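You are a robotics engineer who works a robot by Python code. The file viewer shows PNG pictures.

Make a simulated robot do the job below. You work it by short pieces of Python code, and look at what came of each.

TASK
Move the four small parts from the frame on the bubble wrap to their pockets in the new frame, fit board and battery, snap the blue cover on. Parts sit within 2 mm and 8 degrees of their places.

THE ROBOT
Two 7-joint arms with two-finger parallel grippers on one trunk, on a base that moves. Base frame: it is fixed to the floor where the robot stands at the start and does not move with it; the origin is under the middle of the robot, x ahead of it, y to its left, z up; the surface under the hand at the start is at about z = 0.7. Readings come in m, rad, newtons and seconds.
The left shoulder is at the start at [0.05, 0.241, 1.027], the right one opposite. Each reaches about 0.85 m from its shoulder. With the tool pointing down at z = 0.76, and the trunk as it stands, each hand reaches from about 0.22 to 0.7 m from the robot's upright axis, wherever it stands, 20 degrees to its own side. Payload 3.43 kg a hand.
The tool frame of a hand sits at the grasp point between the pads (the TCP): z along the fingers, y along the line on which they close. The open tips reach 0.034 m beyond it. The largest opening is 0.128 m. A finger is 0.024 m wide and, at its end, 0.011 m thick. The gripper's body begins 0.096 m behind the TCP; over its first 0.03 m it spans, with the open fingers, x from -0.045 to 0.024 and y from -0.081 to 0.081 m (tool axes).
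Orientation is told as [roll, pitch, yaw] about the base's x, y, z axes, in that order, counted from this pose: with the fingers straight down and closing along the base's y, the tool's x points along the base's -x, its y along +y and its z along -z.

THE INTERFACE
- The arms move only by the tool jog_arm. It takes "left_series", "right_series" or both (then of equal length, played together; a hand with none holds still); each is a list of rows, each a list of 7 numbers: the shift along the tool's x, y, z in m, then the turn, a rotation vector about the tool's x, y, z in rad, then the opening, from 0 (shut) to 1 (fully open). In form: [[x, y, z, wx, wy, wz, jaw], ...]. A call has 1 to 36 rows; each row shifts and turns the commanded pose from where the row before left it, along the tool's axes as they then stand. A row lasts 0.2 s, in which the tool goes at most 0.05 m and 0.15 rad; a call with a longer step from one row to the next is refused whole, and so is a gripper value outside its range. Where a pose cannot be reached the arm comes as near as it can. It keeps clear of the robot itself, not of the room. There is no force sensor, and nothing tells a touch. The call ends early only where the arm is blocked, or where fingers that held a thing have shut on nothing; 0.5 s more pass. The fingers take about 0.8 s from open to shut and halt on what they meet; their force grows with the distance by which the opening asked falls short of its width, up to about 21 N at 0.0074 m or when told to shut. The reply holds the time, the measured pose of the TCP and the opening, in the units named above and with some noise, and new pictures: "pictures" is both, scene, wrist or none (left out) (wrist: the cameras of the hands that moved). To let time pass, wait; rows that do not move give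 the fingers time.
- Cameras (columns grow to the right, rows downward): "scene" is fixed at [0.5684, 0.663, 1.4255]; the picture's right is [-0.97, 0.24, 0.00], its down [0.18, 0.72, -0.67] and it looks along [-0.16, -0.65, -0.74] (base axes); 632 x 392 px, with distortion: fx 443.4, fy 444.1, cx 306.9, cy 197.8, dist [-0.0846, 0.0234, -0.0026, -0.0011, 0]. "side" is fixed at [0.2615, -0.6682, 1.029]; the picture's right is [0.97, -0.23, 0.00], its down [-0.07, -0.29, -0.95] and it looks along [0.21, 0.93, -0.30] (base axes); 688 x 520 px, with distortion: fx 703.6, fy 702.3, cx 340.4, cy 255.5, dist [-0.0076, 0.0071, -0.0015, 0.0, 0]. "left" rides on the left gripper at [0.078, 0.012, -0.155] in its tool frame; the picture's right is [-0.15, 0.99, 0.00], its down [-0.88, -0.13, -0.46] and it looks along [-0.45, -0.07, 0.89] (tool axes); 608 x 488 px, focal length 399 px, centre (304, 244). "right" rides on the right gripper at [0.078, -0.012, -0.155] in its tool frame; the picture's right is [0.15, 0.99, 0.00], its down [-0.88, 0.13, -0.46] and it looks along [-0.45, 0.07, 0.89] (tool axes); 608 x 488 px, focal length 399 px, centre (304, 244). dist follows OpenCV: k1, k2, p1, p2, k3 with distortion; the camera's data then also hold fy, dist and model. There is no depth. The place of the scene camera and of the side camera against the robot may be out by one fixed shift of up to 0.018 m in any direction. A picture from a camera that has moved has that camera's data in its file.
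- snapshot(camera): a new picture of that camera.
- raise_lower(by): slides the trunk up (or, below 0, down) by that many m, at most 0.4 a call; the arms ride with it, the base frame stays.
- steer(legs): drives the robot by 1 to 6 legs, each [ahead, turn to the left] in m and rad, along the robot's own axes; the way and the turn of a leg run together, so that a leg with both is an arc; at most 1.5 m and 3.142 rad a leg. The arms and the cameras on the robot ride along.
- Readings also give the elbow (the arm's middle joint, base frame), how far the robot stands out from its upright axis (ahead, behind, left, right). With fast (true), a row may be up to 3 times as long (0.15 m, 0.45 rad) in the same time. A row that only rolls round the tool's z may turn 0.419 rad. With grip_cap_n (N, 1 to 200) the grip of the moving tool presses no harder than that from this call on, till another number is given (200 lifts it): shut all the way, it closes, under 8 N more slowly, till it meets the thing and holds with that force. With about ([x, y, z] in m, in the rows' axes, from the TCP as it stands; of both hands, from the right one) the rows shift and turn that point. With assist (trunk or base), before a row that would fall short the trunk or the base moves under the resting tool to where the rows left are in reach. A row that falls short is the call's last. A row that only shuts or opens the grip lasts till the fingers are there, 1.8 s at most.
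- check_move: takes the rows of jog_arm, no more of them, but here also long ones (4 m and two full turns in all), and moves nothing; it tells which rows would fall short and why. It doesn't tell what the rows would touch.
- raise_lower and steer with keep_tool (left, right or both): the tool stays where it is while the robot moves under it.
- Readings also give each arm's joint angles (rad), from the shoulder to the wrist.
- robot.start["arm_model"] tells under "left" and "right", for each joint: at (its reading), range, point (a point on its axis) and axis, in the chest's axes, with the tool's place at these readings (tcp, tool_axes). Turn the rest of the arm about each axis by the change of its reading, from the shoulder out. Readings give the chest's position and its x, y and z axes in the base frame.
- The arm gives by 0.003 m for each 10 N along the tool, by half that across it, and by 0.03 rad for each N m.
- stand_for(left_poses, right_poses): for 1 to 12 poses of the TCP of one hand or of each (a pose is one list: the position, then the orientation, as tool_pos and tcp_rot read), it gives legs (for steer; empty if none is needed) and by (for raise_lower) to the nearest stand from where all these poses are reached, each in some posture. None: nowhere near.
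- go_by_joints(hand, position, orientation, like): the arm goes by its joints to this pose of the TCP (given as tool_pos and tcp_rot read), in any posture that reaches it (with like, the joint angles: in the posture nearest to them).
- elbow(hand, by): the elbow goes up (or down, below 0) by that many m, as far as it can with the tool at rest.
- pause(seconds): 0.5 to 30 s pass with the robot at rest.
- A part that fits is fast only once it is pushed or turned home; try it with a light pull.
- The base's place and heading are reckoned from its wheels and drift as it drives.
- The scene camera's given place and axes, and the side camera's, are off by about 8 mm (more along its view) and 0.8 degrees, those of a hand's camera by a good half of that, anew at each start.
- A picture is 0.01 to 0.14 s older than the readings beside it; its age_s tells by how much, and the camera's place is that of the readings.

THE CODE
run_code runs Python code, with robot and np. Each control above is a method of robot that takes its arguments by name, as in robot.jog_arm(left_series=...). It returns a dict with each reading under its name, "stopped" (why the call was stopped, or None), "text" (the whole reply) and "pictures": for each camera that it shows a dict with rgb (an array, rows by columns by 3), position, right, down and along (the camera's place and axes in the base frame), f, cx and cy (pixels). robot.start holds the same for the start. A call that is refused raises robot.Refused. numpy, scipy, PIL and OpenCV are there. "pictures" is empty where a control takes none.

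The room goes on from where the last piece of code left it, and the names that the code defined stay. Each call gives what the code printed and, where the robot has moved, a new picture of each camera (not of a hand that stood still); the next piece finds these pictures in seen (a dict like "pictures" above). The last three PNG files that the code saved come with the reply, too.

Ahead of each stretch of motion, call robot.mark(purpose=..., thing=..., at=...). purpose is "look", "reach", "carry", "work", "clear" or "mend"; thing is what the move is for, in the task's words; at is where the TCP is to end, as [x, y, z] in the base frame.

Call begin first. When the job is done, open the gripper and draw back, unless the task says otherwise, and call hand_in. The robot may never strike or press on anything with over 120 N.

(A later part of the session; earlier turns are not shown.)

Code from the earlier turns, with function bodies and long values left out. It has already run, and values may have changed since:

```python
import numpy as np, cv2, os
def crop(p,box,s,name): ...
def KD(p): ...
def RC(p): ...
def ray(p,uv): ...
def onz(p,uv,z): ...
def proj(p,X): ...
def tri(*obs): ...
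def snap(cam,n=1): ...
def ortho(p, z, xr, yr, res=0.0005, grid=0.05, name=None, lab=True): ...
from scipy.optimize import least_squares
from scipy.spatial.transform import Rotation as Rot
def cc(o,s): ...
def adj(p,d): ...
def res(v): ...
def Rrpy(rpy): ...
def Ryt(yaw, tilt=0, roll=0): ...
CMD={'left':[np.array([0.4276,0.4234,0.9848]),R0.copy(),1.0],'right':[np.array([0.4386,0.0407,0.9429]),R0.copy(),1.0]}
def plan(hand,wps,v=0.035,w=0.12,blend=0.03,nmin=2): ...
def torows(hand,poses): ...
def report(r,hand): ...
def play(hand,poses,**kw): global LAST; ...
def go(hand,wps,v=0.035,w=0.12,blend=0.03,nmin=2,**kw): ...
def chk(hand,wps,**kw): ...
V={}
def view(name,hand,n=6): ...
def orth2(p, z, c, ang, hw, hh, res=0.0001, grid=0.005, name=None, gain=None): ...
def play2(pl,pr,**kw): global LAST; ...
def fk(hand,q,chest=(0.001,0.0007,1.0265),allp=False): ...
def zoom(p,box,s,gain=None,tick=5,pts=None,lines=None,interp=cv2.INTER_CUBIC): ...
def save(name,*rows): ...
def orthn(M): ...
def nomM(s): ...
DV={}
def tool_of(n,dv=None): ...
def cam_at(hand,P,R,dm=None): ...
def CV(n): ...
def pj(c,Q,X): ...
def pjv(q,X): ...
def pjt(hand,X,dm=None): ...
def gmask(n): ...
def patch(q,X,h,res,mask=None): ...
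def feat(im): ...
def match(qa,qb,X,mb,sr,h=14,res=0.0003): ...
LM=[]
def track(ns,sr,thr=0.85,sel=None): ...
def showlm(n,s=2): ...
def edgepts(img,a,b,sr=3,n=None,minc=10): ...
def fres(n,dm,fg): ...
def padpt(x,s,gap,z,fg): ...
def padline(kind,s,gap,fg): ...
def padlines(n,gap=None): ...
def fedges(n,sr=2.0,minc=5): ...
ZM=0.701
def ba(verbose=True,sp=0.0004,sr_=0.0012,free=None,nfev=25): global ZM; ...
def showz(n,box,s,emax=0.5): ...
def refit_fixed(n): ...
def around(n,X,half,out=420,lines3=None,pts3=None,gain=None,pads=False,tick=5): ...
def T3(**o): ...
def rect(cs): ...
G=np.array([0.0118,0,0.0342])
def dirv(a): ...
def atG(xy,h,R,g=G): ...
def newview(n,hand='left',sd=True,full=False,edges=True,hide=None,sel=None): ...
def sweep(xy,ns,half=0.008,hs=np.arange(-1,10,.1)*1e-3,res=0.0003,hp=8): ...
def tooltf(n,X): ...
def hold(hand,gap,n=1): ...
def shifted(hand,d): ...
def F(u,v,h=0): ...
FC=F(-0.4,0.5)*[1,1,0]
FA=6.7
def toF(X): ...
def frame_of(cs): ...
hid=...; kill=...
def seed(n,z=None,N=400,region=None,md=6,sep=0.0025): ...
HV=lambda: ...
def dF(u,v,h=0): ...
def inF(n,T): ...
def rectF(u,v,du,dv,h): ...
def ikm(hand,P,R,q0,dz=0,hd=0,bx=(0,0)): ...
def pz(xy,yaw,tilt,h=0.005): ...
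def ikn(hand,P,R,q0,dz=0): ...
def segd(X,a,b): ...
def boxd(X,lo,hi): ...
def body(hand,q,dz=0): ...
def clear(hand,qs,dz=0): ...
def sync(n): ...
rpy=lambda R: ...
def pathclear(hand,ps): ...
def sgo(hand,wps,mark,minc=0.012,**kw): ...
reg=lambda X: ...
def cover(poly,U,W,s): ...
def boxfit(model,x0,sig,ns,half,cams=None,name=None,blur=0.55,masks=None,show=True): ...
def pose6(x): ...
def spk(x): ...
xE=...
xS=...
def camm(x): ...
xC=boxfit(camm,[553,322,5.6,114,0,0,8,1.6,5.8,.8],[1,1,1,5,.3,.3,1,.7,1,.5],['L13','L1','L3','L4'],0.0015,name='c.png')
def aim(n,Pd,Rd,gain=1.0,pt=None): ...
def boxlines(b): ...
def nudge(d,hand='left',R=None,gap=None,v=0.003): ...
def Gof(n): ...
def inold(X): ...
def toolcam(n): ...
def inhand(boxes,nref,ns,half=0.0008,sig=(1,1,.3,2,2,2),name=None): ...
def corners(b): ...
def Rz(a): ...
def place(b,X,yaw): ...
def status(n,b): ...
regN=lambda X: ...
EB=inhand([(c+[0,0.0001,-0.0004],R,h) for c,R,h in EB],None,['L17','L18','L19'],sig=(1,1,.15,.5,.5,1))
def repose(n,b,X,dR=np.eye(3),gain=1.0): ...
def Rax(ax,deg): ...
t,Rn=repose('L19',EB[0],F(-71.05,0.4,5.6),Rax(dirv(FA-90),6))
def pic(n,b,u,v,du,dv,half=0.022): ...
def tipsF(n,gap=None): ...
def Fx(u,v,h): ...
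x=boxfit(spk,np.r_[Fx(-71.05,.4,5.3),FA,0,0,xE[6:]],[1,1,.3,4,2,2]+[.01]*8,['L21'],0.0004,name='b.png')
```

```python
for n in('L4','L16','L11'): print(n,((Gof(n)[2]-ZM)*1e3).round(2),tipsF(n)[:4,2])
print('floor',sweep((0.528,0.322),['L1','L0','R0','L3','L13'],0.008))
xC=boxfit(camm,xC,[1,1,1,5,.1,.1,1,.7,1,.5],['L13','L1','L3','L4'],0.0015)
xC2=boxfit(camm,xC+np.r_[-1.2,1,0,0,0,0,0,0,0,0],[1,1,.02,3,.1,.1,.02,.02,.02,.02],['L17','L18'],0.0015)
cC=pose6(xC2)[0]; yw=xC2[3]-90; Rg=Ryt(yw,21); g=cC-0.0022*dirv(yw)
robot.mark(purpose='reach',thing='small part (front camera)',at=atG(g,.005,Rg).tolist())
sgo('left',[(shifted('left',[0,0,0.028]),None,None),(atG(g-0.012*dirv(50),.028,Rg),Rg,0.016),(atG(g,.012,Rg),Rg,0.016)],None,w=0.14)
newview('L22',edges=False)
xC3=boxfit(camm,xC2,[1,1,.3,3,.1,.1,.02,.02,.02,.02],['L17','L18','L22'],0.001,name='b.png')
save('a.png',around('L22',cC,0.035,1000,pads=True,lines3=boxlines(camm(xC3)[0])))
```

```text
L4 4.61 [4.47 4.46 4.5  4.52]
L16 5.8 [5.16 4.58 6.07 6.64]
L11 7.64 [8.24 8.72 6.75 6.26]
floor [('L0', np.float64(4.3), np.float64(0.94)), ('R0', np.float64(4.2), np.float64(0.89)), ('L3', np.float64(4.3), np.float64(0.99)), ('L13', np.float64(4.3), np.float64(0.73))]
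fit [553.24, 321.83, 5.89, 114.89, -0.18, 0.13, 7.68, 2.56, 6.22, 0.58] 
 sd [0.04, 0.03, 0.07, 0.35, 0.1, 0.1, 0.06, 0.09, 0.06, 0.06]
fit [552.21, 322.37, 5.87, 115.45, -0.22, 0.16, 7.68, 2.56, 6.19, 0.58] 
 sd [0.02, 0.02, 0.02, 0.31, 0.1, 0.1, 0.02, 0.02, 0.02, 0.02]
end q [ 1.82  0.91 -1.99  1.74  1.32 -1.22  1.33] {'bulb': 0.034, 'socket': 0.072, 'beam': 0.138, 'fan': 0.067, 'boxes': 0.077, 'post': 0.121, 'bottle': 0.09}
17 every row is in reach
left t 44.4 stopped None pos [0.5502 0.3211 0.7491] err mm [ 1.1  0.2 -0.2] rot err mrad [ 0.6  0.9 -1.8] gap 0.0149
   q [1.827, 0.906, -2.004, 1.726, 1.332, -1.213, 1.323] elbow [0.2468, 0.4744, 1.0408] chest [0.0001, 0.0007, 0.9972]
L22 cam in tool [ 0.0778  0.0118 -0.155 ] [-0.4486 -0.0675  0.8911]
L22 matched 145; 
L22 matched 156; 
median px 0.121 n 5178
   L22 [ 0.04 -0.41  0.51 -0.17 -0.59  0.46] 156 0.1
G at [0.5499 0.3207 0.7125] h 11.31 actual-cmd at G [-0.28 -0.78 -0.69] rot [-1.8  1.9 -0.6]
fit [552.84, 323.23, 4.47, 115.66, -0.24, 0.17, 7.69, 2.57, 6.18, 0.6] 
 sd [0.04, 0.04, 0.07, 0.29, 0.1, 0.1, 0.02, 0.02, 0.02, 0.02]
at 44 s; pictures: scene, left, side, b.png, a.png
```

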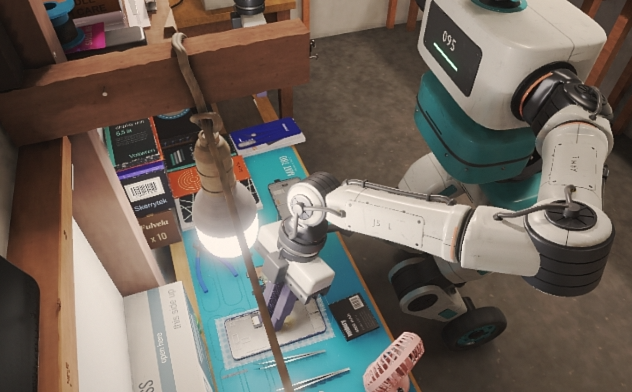

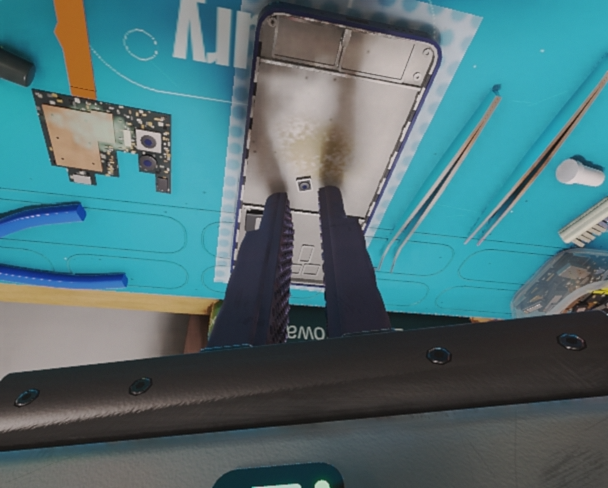

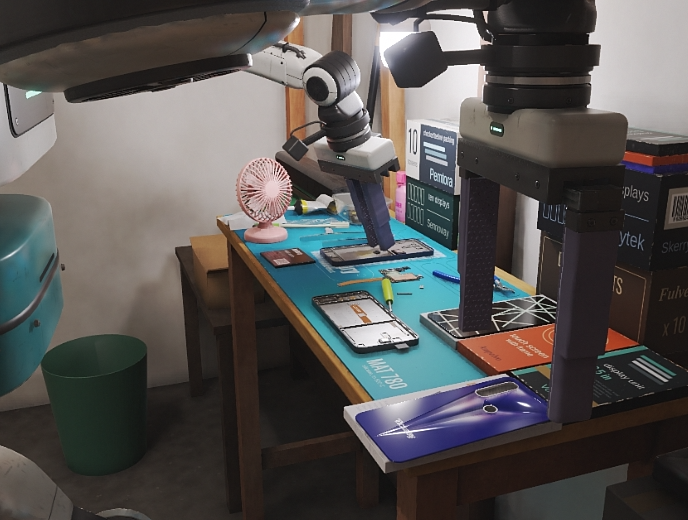

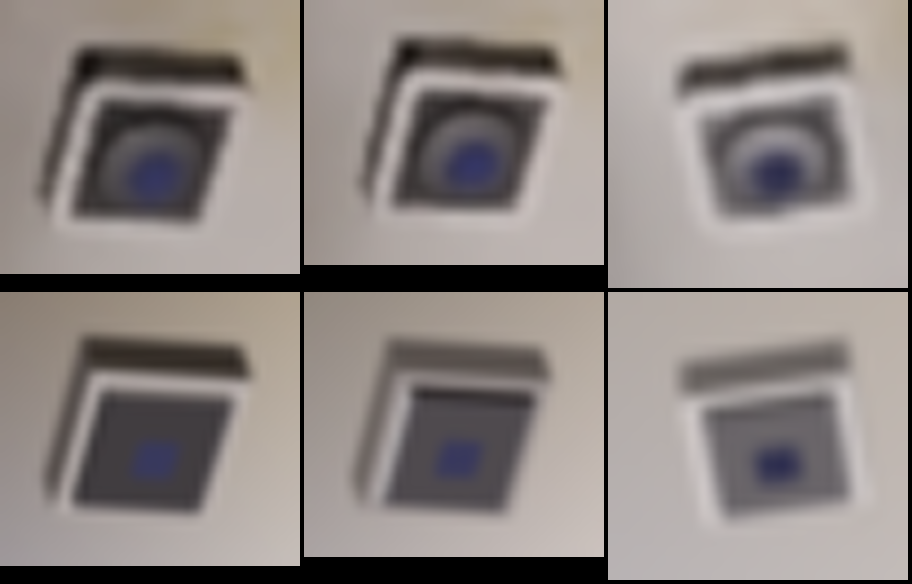

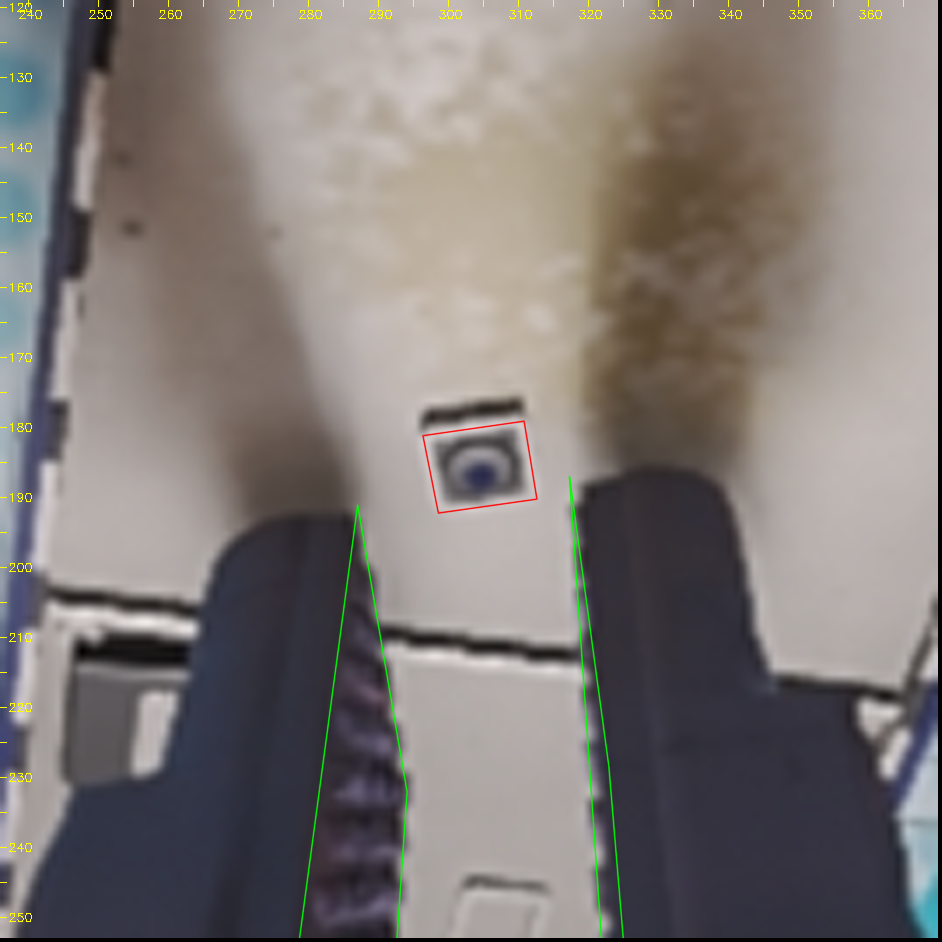

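```python
x0=xC2.copy(); x0[7]=1.8
xC3=boxfit(camm,x0,[1,1,.02,3,.1,.1,.02,.02,.02,.02],['L22'],0.001)
cC=pose6(xC3)[0]; g=cC-0.0016*dirv(yw)
t,_=aim('L22',atG(g,0.0047,Rg),Rg)
go('left',[(t+[0,0,0.0035],Rg,None),(t,Rg,None)],v=0.002,blend=0.001)
newview('L23',edges=False); print(tipsF('L23')[:4,2]); ct_=tooltf('L23',cC)*1e3; print(ct_)
save('a.png',around('L23',cC,0.02,800,pads=True,lines3=boxlines(camm(xC3)[0])))
```

```text
fit [551.12, 322.55, 5.87, 115.55, -0.22, 0.14, 7.69, 1.81, 6.2, 0.59] 
 sd [0.03, 0.03, 0.02, 0.46, 0.1, 0.1, 0.02, 0.02, 0.02, 0.02]
left t 45.9 stopped None pos [0.5485 0.3229 0.7418] err mm [-0.3  0.8 -0.9] rot err mrad [ 0.6  0.9 -1.8] gap 0.0149
   q [1.817, 0.909, -2.007, 1.73, 1.319, -1.204, 1.328] elbow [0.2491, 0.4742, 1.0388] chest [0.0001, 0.0007, 0.9972]
L23 cam in tool [ 0.0777  0.0115 -0.156 ] [-0.4504 -0.0662  0.8904]
L23 matched 150; 
L23 matched 162; 
median px 0.121 n 5342
   L23 [ 0.39 -0.55  0.61 -1.22  0.05  0.11] 162 0.11
G at [0.5486 0.3223 0.7065] h 5.35 actual-cmd at G [-1.34 -0.35 -0.04] rot [ 0.2  1.7 -1.4]
[5.18 5.17 5.19 5.2 ]
[ 9.38881021 -0.83765699 34.55855891]
at 46 s; pictures: scene, left, side, a.png
```

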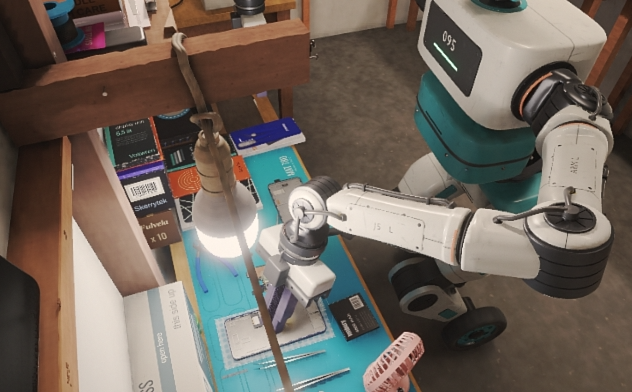

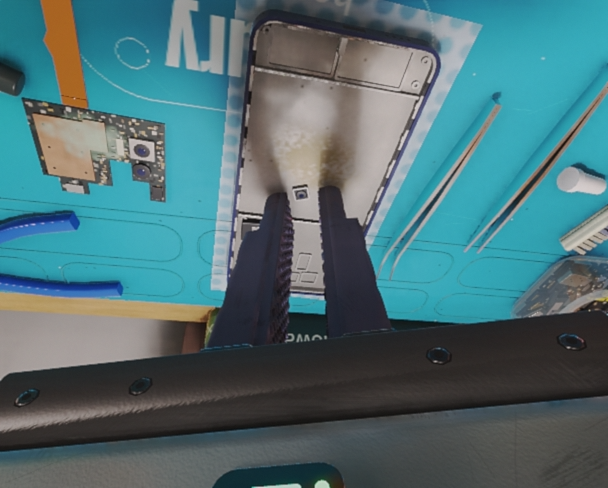

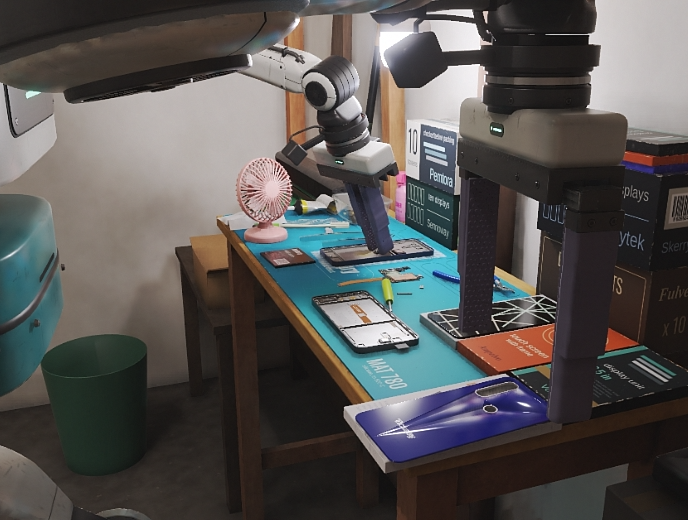

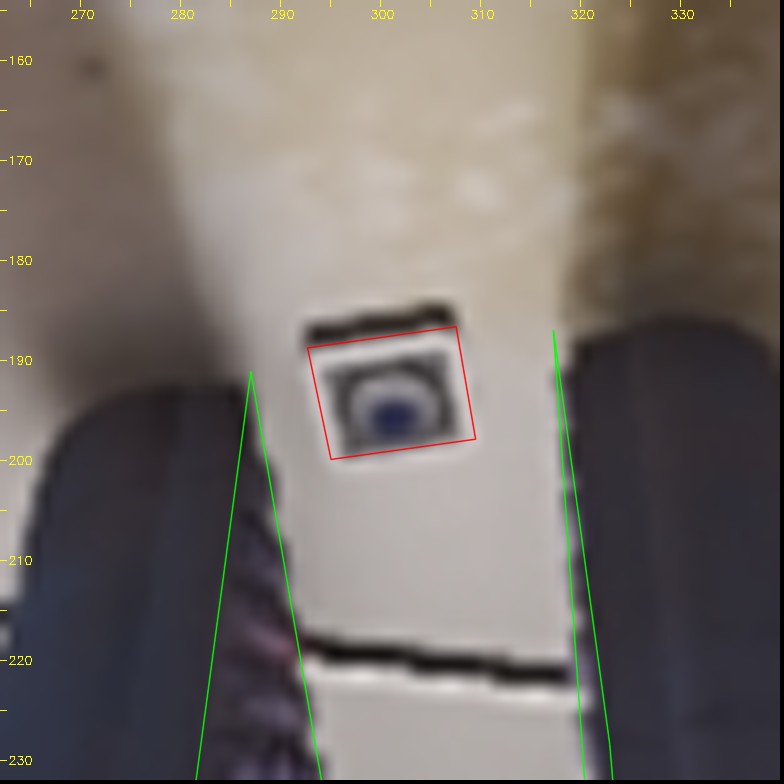

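```python
ps=plan('left',[(shifted('left',0.001*dirv(yw)-0.0006*dirv(yw+90)+[0,0,-0.0004]),None,None)],v=0.003)
play('left',ps+[(ps[-1][0],ps[-1][1],0.0)],grip_cap_n=3)
newview('L24',edges=False); print(tipsF('L24')[:4,2])
xC4=boxfit(camm,xC3,[1,1,.02,3,.1,.1,.02,.02,.02,.02],['L24'],0.0002,name='b.png'); print(tooltf('L24',pose6(xC4)[0])*1e3)
save('a.png',around('L24',cC,0.02,800,pads=True,lines3=boxlines(camm(xC4)[0])))
```

```text
left t 47.4 stopped None pos [0.5506 0.3221 0.7429] err mm [0.6 0.1 0.6] rot err mrad [ 0.6  0.9 -1.8] gap 0.0072
   q [1.815, 0.908, -2.005, 1.724, 1.321, -1.203, 1.323] elbow [0.2482, 0.4749, 1.0375] chest [0.0001, 0.0007, 0.9972]
L24 cam in tool [ 0.0786  0.0119 -0.1554] [-0.4491 -0.068   0.8909]
L24 matched 157; 
L24 matched 170; 
median px 0.12 n 5514
   L24 [ 0.49  0.5   0.46 -0.26  0.01  0.76] 170 0.08
G at [0.5501 0.3223 0.7064] h 5.25 actual-cmd at G [-1.04 -0.27  0.26] rot [-0.7  2.3 -1.9]
[5.08 5.08 5.08 5.09]
fit [551.16, 322.73, 5.87, 117.11, -0.22, 0.13, 7.69, 1.81, 6.21, 0.6] 
 sd [0.04, 0.03, 0.02, 0.56, 0.1, 0.1, 0.02, 0.02, 0.02, 0.02]
[10.4765836  -0.04090386 34.03561752]
at 47 s; pictures: scene, left, side, b.png, a.png
```

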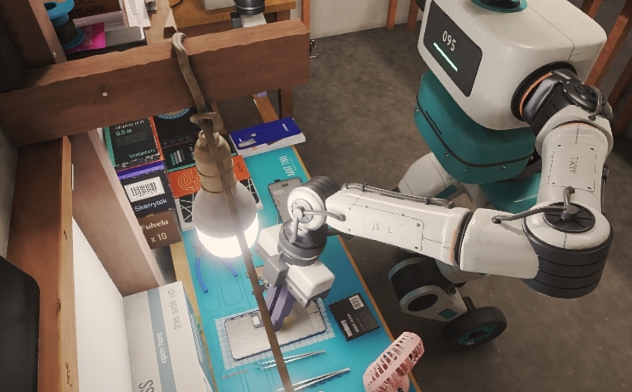

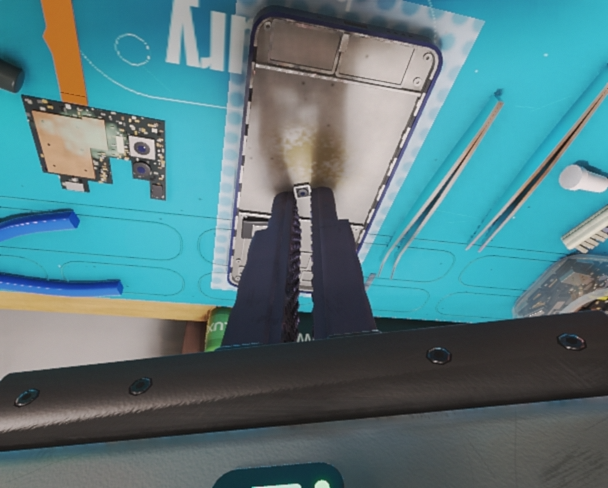

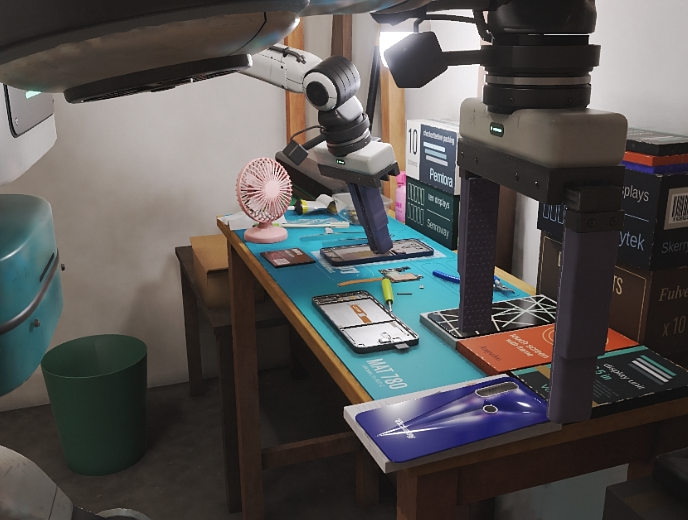

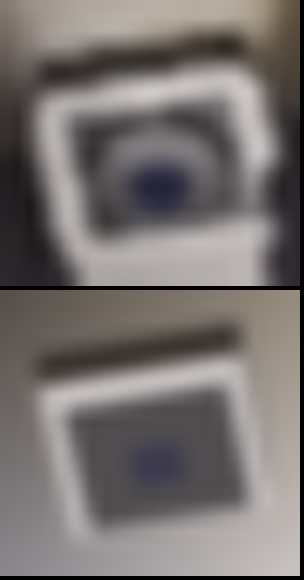

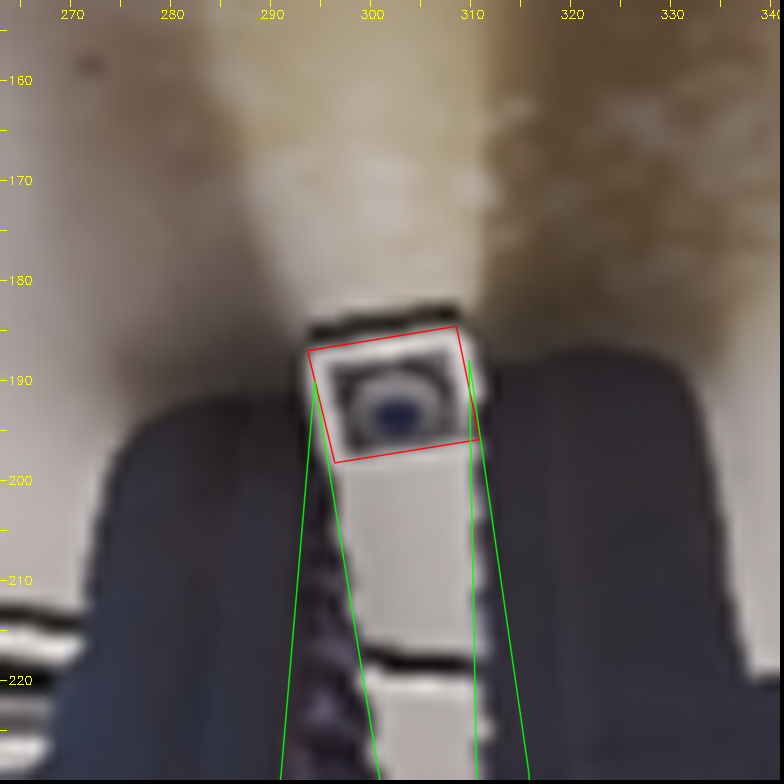

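```python
x0=xC4.copy(); x0[3]=115.8; x0[4]=x0[5]=0
P,R=tool_of('L24'); CB=[((c-P)@R,R.T@Q,h) for c,Q,h in camm(x0)]
_,Rd=place(CB[0],F(-69.95,14.9,12),FA); Rd=Rax(dirv(FA-90),-3.5)@Rd; t=F(-70.8,14.9,12)-Rd@CB[0][0]; print(np.degrees(rpy(Rd)))
robot.mark(purpose='carry',thing='small part (front camera) to its pocket in the new frame',at=(t-[0,0,0.006]).tolist())
sgo('left',[(shifted('left',np.array([0,0,0.022])-0.012*dirv(45)),None,None),(t+[0,0,0.018],Rd,None),(t,Rd,None)],None,w=0.14)
newview('L25',edges=False,hide=hid(corners(CB[0])))
CB=inhand(CB,None,['L25'],half=0.0002,sig=(1,1,.1,.5,.5,.5),name='b.png')
status('L25',CB[0]); print(tipsF('L25')[:4])
save('a.png',[pic('L25',CB[0],-69.95,14.9,8.8,8.8),around('L25',F(-70,10,8),0.022,680)])
```

```text
[ -3.723714   -20.85377849 -82.43208552]
end q [ 1.63  0.42 -1.74  1.55  1.82 -1.11 -0.39] {'bulb': 0.037, 'socket': 0.073, 'beam': 0.138, 'fan': 0.068, 'boxes': 0.08, 'post': 0.124, 'bottle': 0.093}
17 every row is in reach
left t 51.2 stopped None pos [0.4853 0.0072 0.7494] err mm [-0.8  0.  -0.2] rot err mrad [2.4 4.1 3.3] gap 0.0072
   q [1.637, 0.421, -1.749, 1.545, 1.833, -1.105, -0.394] elbow [0.3406, 0.3499, 1.0127] chest [0.0001, 0.0007, 0.9977]
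L25 cam in tool [ 0.0782  0.0108 -0.1555] [-0.451  -0.0646  0.8901]
L25 matched 247; 
L25 matched 250; 
median px 0.118 n 5773
   L25 [ 0.69  0.15 -0.5   0.8   1.05 -0.76] 250 0.07
G at [0.4833 0.0076 0.7125] h 11.32 actual-cmd at G [-0.71  1.85 -0.96] rot [3.2 2.5 3.7]
fit [-0.17, 0.11, -0.01, -0.14, 0.11, 0.11] 
 sd [0.06, 0.08, 0.1, 0.49, 0.48, 0.44]
centre [-69.04  14.52  11.11] yaw err 0.17 bottom h [10.42  9.95  9.99 10.46]
[[-67.53  10.87  11.38]
 [-67.49  -0.1   12.07]
 [-67.56  18.06  10.93]
 [-67.61  29.04  10.24]]
at 51 s; pictures: scene, left, side, b.png, a.png
```

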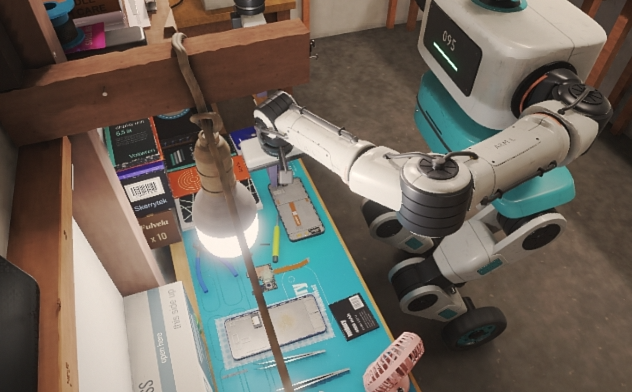

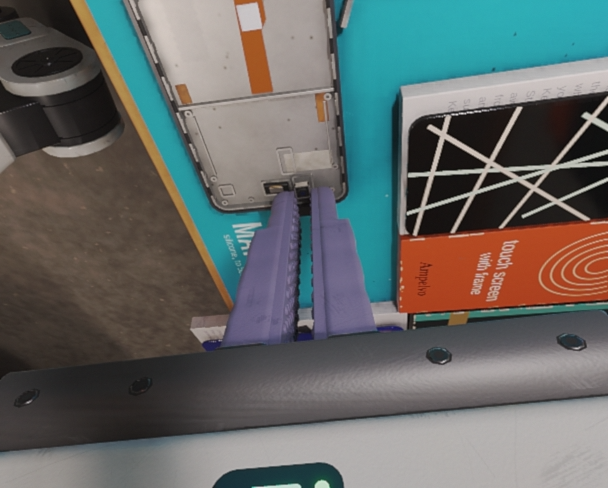

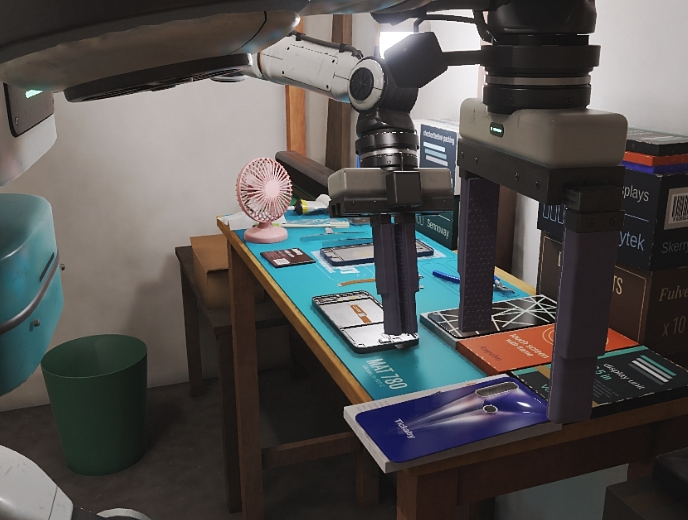

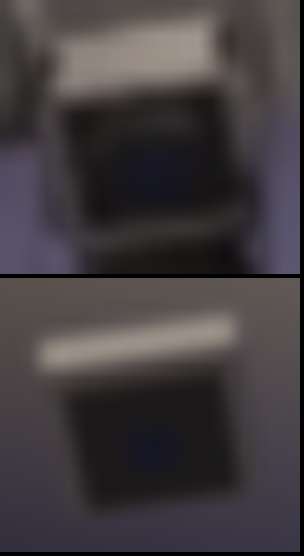

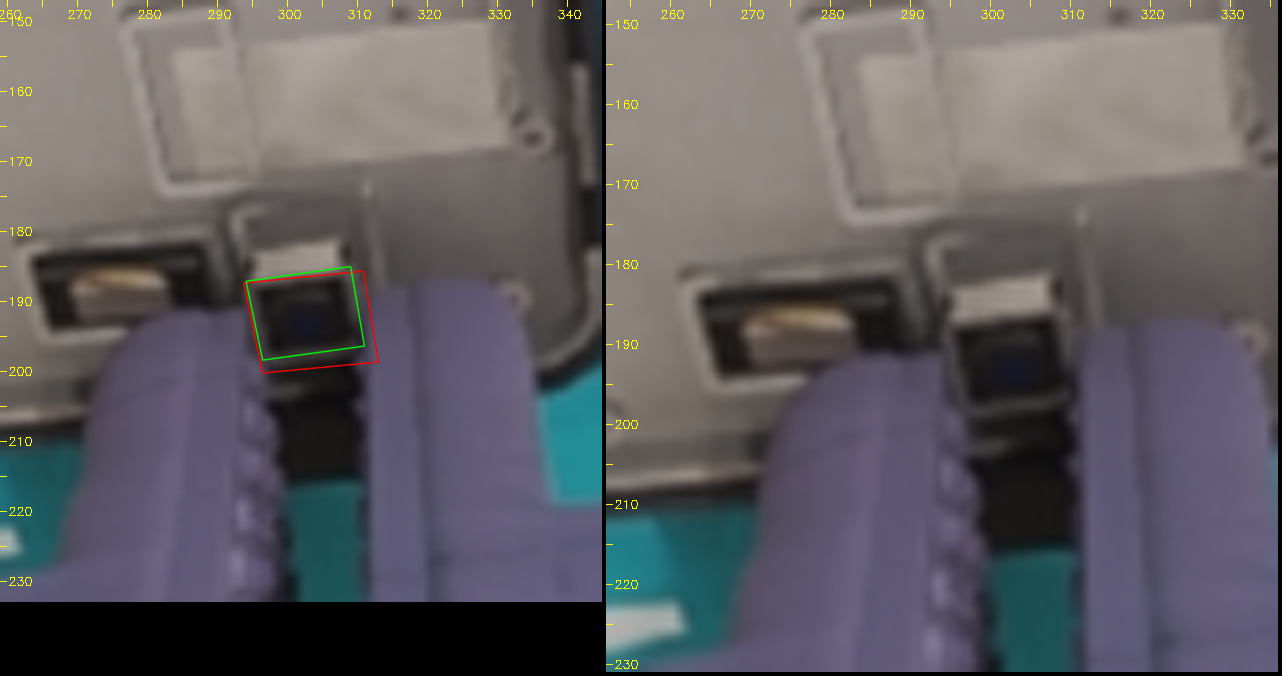

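```python
t,Rn=repose('L25',CB[0],F(-69.95,14.9,5.7))
go('left',[(t+[0,0,0.0025],Rn,None),(t,Rn,None)],v=0.002,w=0.04,blend=0.001)
newview('L26',edges=False,hide=hid(corners(CB[0]))); c=status('L26',CB[0]); print(tipsF('L26')[:4])
save('a.png',[pic('L26',CB[0],-69.95,14.9,8.8,8.8),around('L26',F(-70,10,8),0.022,680)])
```

```text
left t 52.4 stopped None pos [0.4854 0.0056 0.7446] err mm [-1.2 -0.7  0.4] rot err mrad [0.8 1.1 5.4] gap 0.0072
   q [1.628, 0.412, -1.751, 1.534, 1.827, -1.1, -0.394] elbow [0.3413, 0.3461, 1.0095] chest [0.0001, 0.0007, 0.9976]
L26 cam in tool [ 0.0776  0.0126 -0.1552] [-0.4506 -0.0663  0.8902]
L26 matched 240; 
L26 matched 249; 
median px 0.115 n 6024
   L26 [ 0.58  0.22  0.42  1.16  1.32 -0.56] 249 0.07
G at [0.4849 0.0057 0.7084] h 7.22 actual-cmd at G [0.35 0.78 0.35] rot [2.2 1.6 5.3]
centre [-71.14  15.83   7.01] yaw err 0.26 bottom h [6.31 5.86 5.89 6.35]
[[-69.64  12.18   7.28]
 [-69.62   1.2    7.96]
 [-69.66  19.37   6.83]
 [-69.69  30.35   6.15]]
at 52 s; pictures: scene, left, side, a.png
```

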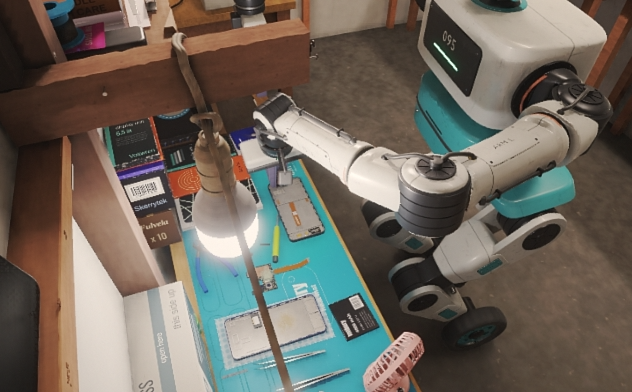

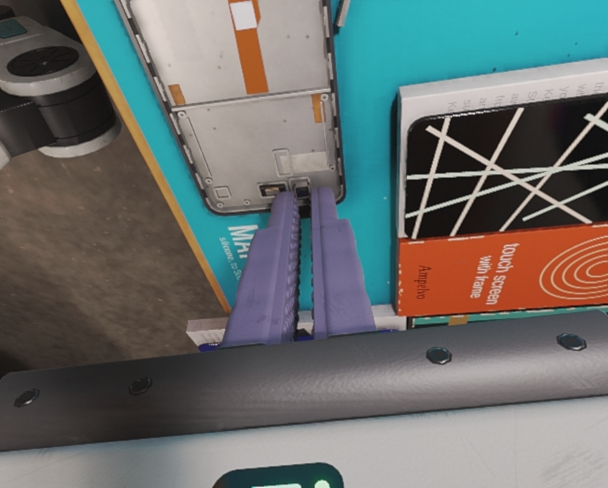

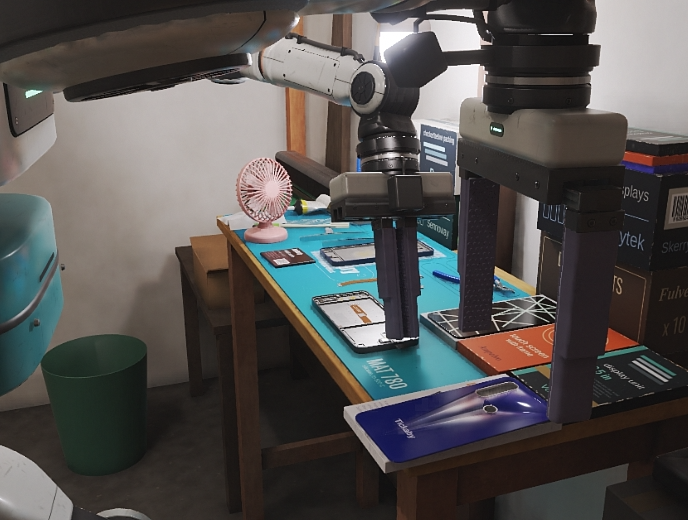

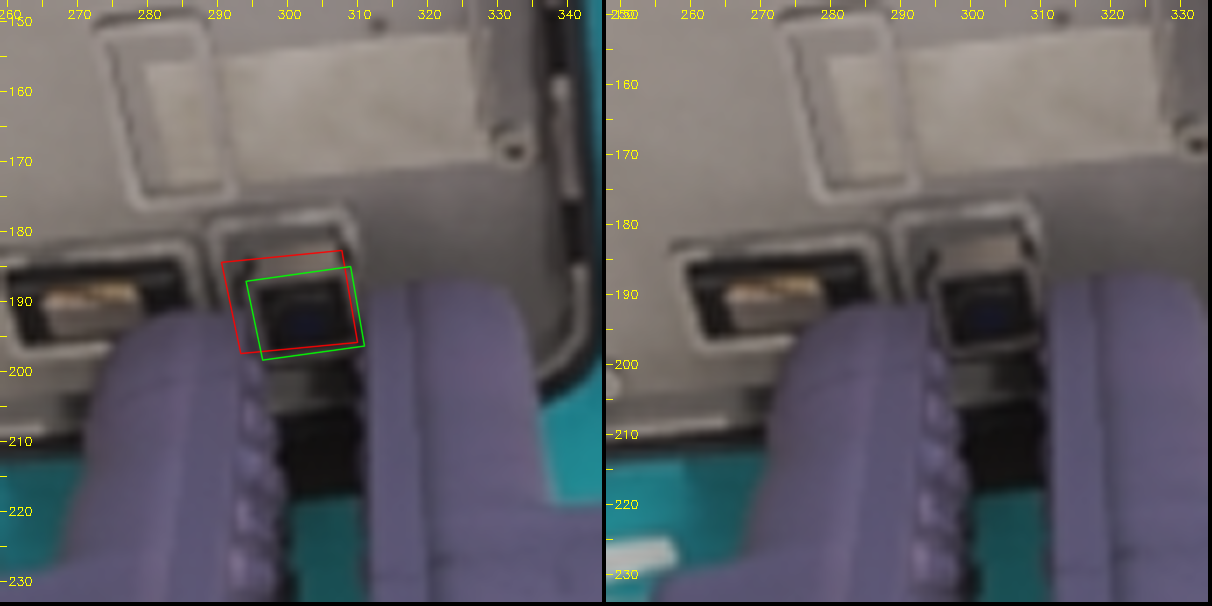

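```python
nudge(dF(1.2,-0.95,-0.8))
newview('L27',edges=False,hide=hid(corners(CB[0]))); c=status('L27',CB[0]); print(tipsF('L27')[:4])
ims=[pic('L27',CB[0],-69.95,14.9,8.8,8.8)]
if abs(c[:2]-[-69.95,14.9]).max()<0.38:
    robot.mark(purpose='clear',thing='small part (front camera)',at=CMD['left'][0].tolist())
    play('left',hold('left',0.0125)); kill(F(-70,15),0.01)
    newview('L28',edges=False); ims.append(around('L28',F(-70,10,5),0.022,680,gain=(0,170)))
save('a.png',ims)
```

```text
left t 53.1 stopped None pos [0.4857 0.0058 0.7438] err mm [ 0.2 -1.6  0.4] rot err mrad [1.  0.1 3.7] gap 0.0072
   q [1.627, 0.419, -1.752, 1.543, 1.824, -1.096, -0.393] elbow [0.3393, 0.3506, 1.0124] chest [0.0001, 0.0007, 0.9977]
L27 cam in tool [ 0.0785  0.0111 -0.1553] [-0.4514 -0.0682  0.8897]
L27 matched 241; 
L27 matched 241; 
median px 0.112 n 6265
   L27 [ 1.23  0.63 -0.16  1.17 -1.42  0.3 ] 241 0.06
G at [0.4839 0.0068 0.707 ] h 5.86 actual-cmd at G [ 0.47  0.78 -0.21] rot [1.3 1.5 5.2]
centre [-69.95  15.     5.65] yaw err 0.25 bottom h [4.96 4.5  4.53 4.99]
[[-68.45  11.35   5.92]
 [-68.42   0.37   6.6 ]
 [-68.47  18.53   5.47]
 [-68.5   29.51   4.79]]
left t 54.0 stopped None pos [0.486  0.0065 0.7434] err mm [ 0.5 -0.9  0. ] rot err mrad [ 1.8  1.2 -2.6] gap 0.0121
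   q [1.625, 0.419, -1.751, 1.543, 1.826, -1.098, -0.403] elbow [0.34, 0.349, 1.0097] chest [0.0001, 0.0007, 0.9976]
L28 cam in tool [ 0.0784  0.0106 -0.1554] [-0.4526 -0.0678  0.8891]
L28 matched 228; 
L28 matched 230; 
median px 0.125 n 6495
   L28 [ 1.58 -0.26 -1.36 -3.78 -1.06 -0.61] 230 0.37
G at [0.4843 0.0062 0.7058] h 4.63 actual-cmd at G [ 0.84  0.18 -1.43] rot [-4.2 -0.2 -4.1]
at 54 s; pictures: scene, left, side, a.png
```

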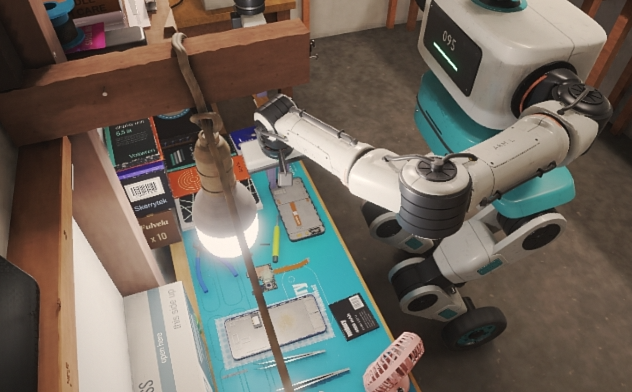

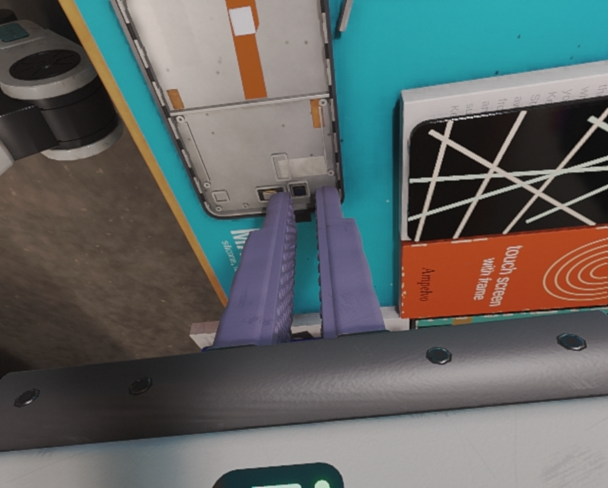

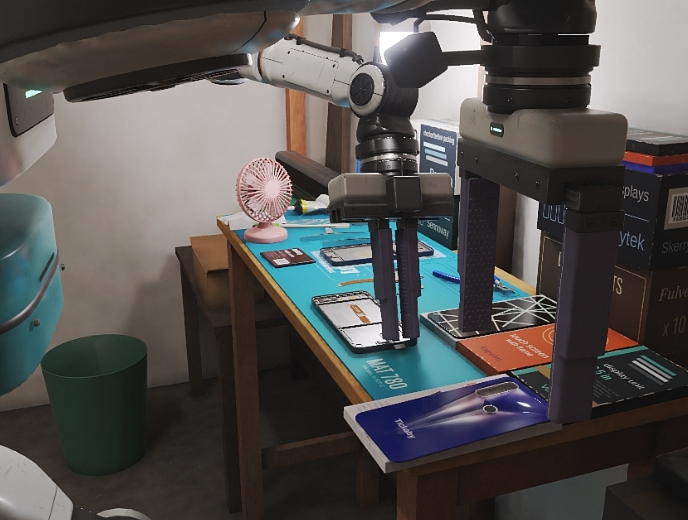

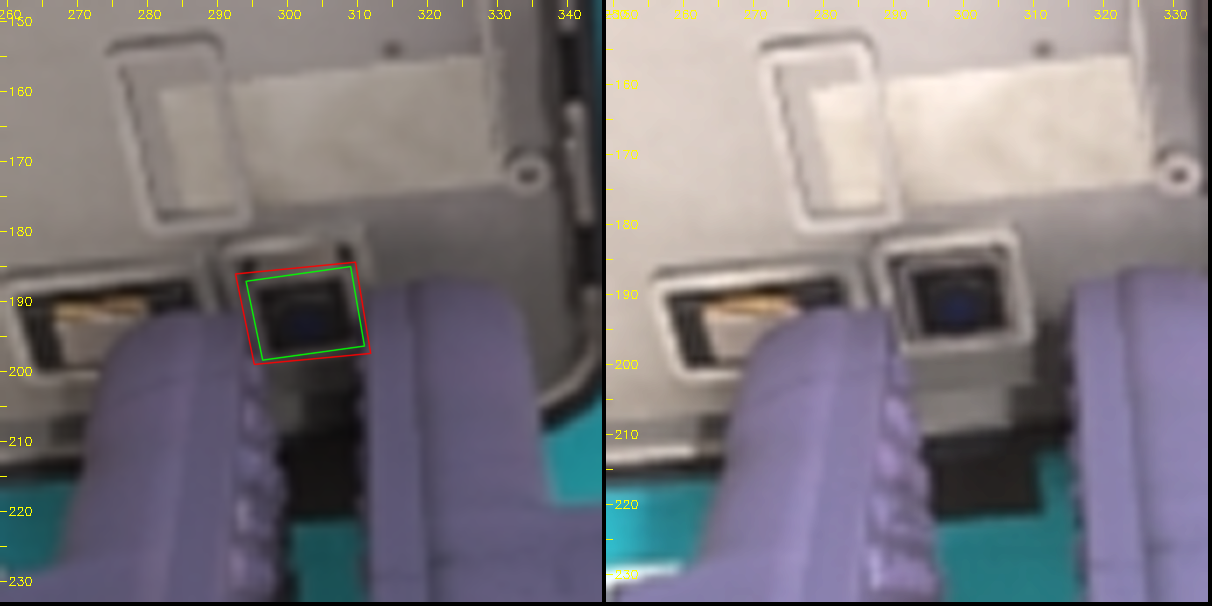

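```python
for l in LM: l['obs'].pop('L28',None)
ba(False,free=['L27'])
FC0,FA0=FC.copy(),FA; FM=np.zeros(3)
for l in LM:
    f_=toF(l['X'])[0]; l['grp']='new' if (-92<f_[0]<86 and abs(f_[1])<41) else 'static'
    es=list(l.get('errs',{}).values()); l['good']=len(l['obs'])>=2 and len(es)>0 and np.median(es)<0.3 and not(l['grp']=='new' and (f_[2]<2 or abs(f_[1])>38))
def fmove(fm): return Rz(fm[2]),FC0+[fm[0]*1e-3,fm[1]*1e-3,0]
def virt(q,fm):
    Z,c=fmove(fm); r=dict(q); r['position']=FC0+Z.T@(q['position']-c)
    for k in('right','down','along'): r[k]=Z.T@q[k]
    return r
def locate(n,hand='left',hide=None,frame=True,take=True,sf=3.0):
    global FM,FC,FA
    p=view(n,hand,8) if take else V[n]
    if hide is not None: p['hide']=hide
    DV[n]=np.zeros(6); Q={k:CV(k) for k in set(l['ref'] for l in LM)}; mb=gmask(n); fm=FM.copy()
    for sr in(14,5):
        q=CV(n); qv=virt(q,fm); X=[];U=[];g=[]
        for l in LM:
            if l.get('dead') or not l.get('good'): continue
            isn=l['grp']=='new'
            if isn and not frame: continue
            Xr=onz(Q[l['ref']],l['obs'][l['ref']],l['X'][2]); r=match(Q[l['ref']],qv if isn else q,Xr,mb,sr)
            if r and r[1]>.82: X.append(l['X']);U.append(r[0]);g.append(isn)
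        X=np.array(X);U=np.array(U);g=np.array(g)
        def e(v):
            Z,c=fmove(v[6:]); Y=np.where(g[:,None],(X-FC0)@Z.T+c,X); return pj(*cam_at(hand,*tool_of(n,v[:6]*1e-3)),Y)-U
        rob=lambda r:np.sign(r)*np.sqrt(2*np.log1p(r*r/2))
        for sc in(1.5,.2):
            s=least_squares(lambda v:np.r_[0.6*rob(e(v).ravel()/sc)*(1 if sc<1 else 4),v[:3]/.5,v[3:6]/1.2,(v[6:]-FM)/[sf,sf,sf/2]],np.r_[DV[n]*1e3,fm]); DV[n]=s.x[:6]*1e-3; fm=s.x[6:]
    en=np.linalg.norm(e(s.x),axis=1); print(n,'static',(~g).sum(),np.median(en[~g]).round(2),'frame',g.sum(),np.median(en[g]).round(2) if g.any() else None,'dv',s.x[:6].round(2),'frame move',fm.round(2))
    if g.sum()>=10: FM=fm; FC=fmove(fm)[1]; FA=FA0+fm[2]
    p['FM']=FM.copy(); P,R=tool_of(n); gg=P+R@G; cp,cR,_=p['cmd']
    print('G at',gg.round(4),'h',round((gg[2]-ZM)*1e3,2),'actual-cmd at G',((gg-cp-cR@G)*1e3).round(2),'rot',(Rot.from_matrix(R@cR.T).as_rotvec()*1e3).round(1))
locate('L27',take=False); locate('L28',take=False); print(tipsF('L28')[:4])
x0=np.r_[Fx(-69.95,14.9,4.75),FA,0,0,xC4[6:]]
x=boxfit(camm,x0,[1,1,.05,4,.1,.1]+[.01]*4,['L28'],0.0002,name='b.png'); print(toF(pose6(x)[0]),x[3]-FA)
save('a.png',orth2(CV('L28'),ZM+.004,F(-68,8),FA-90,0.02,0.012,0.00004,grid=0.002,gain=(0,170)))
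x0=xS.copy()
xS=boxfit(spk,x0,[1,1,1,4,4,4,1,1,.7,1,1,.2,.5,1],['L13','L14','L1','L0','L12'],0.0008)
xS2=boxfit(spk,xS+np.r_[-1.8,1.2,np.zeros(12)],[1,1,.02,3,.1,.1]+[.02]*8,['L17','L18'],0.0008,name='c.png')
```

```text
L27 static 172 0.04 frame 48 0.12 dv [ 1.26  0.59 -0.19  0.86 -1.24  0.36] frame move [ 0.02 -0.04  0.01]
G at [0.4839 0.0067 0.707 ] h 5.83 actual-cmd at G [ 0.49  0.73 -0.24] rot [1.  1.7 5.3]
L28 static 169 0.05 frame 48 0.18 dv [ 1.    0.38 -0.27  1.02 -0.12  0.27] frame move [-1.22  0.07 -0.7 ]
G at [0.4837 0.007  0.7069] h 5.72 actual-cmd at G [ 0.22  1.   -0.35] rot [ 0.6  0.7 -3.2]
[[-68.24  10.72   5.92]
 [-68.25  -0.25   6.6 ]
 [-68.23  22.8    5.18]
 [-68.22  33.78   4.51]]
fit [482.13, 5.55, 4.76, 4.39, 0.0, -0.02, 7.69, 1.81, 6.21, 0.6] 
 sd [0.09, 0.08, 0.05, 1.24, 0.1, 0.1, 0.01, 0.01, 0.01, 0.01]
[[-69.64  15.12   4.76]] -1.6070629924313682
fit [583.69, 308.97, 7.66, 95.95, -3.73, 0.11, 25.82, 13.61, 3.05, 14.62, 8.78, 0.8, 1.6, -5.61] 
 sd [0.05, 0.03, 0.07, 0.19, 0.24, 0.39, 0.06, 0.08, 0.07, 0.04, 0.06, 0.04, 0.1, 0.05]
fit [582.52, 310.2, 7.65, 97.04, -3.7, 0.09, 25.82, 13.62, 3.07, 14.61, 8.78, 0.82, 1.61, -5.62] 
 sd [0.02, 0.02, 0.02, 0.16, 0.09, 0.09, 0.02, 0.02, 0.02, 0.02, 0.02, 0.02, 0.02, 0.02]
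at 54 s; pictures: b.png, a.png, c.png
```

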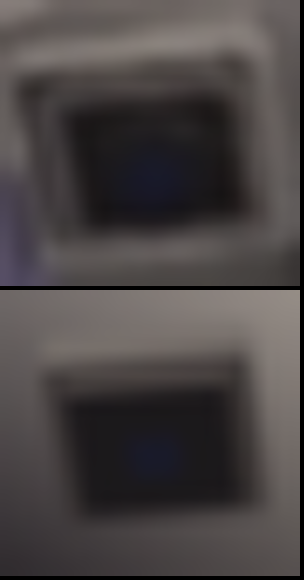

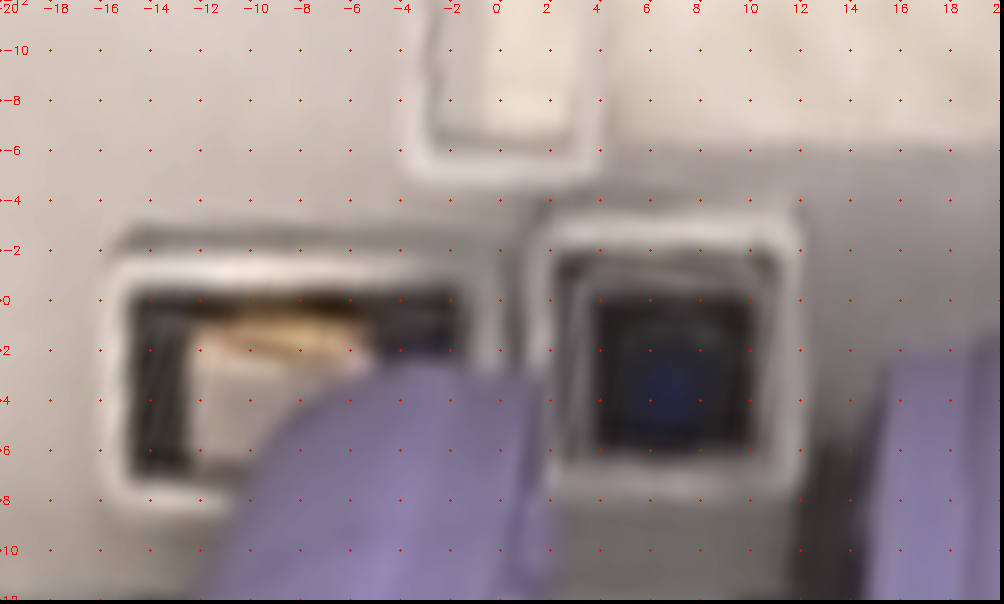

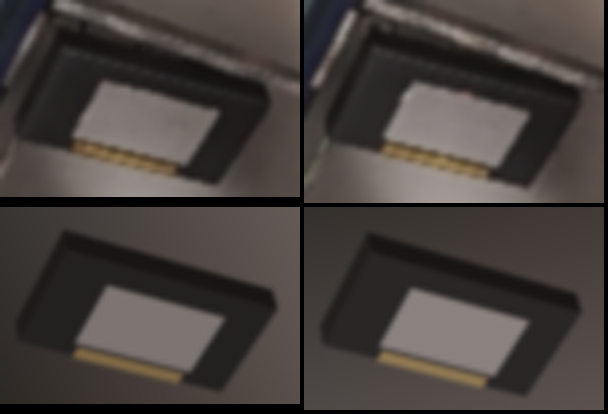

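```python
def azi(a,b):
    (o1,d1),(o2,d2)=ray(CV(a[0]),a[1]),ray(CV(b[0]),b[1]); t=np.linalg.solve(np.array([d1[:2],-d2[:2]]).T,(o2-o1)[:2]); return (o1+d1*t[0]).round(3)
print('post corner',azi(('L13',(126,300)),('Si0',(492,150))),'box corner',azi(('L13',(232,240)),('Si0',(453.5,240))))
cS,RS=pose6(xS2); yw=97.0; Rg=Ryt(yw,23); g=cS-0.0055*dirv(yw)
robot.mark(purpose='reach',thing='small part (loudspeaker)',at=atG(g,.007,Rg).tolist())
Rm=Ryt(10,20)
sgo('left',[(shifted('left',[0,0,0.028]),None,None),(atG((.535,.16),.042,Rm),Rm,0.018),(atG(g-[0,.02,0],.028,Rg),Rg,0.023),(atG(g,.015,Rg),Rg,0.023)],None,w=0.145)
locate('L29',frame=False)
xS3=boxfit(spk,xS2,[1,1,.02,3,.1,.1]+[.02]*8,['L29'],0.0008,name='b.png')
save('a.png',around('L29',cS,0.035,1000,pads=True,lines3=boxlines(spk(xS3)[0])))
```

```text
post corner [0.71  0.276 0.74 ] box corner [0.677 0.327 0.701]
end q [ 1.74  0.42 -2.02  1.07  1.59 -1.58  2.3 ] {'bulb': 0.022, 'socket': 0.057, 'beam': 0.111, 'fan': 0.14, 'boxes': 0.022, 'post': 0.024, 'bottle': 0.052}
26 every row is in reach
left t 59.7 stopped None pos [0.5831 0.3019 0.7524] err mm [-0.4 -0.4  0.1] rot err mrad [ 0.   4.6 -0. ] gap 0.021
   q [1.759, 0.408, -2.063, 1.056, 1.63, -1.567, 2.288] elbow [0.3398, 0.3478, 1.0408] chest [0.0001, 0.0007, 0.9971]
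L29 cam in tool [ 0.0765  0.0109 -0.1558] [-0.4518 -0.0648  0.8898]
L29 static 144 0.22 frame 0 None dv [ 0.54 -0.14 -1.59 -1.45 -0.87 -0.09] frame move [-1.22  0.07 -0.7 ]
G at [0.5835 0.3042 0.7154] h 14.21 actual-cmd at G [ 0.27 -0.52 -0.79] rot [-0.5  4.8  2.2]
fit [581.95, 310.42, 7.66, 97.84, -3.42, 0.05, 25.84, 13.63, 3.08, 14.62, 8.76, 0.82, 1.59, -5.61] 
 sd [0.02, 0.03, 0.02, 0.13, 0.08, 0.1, 0.02, 0.02, 0.02, 0.02, 0.02, 0.02, 0.02, 0.02]
at 60 s; pictures: scene, left, side, b.png, a.png
```

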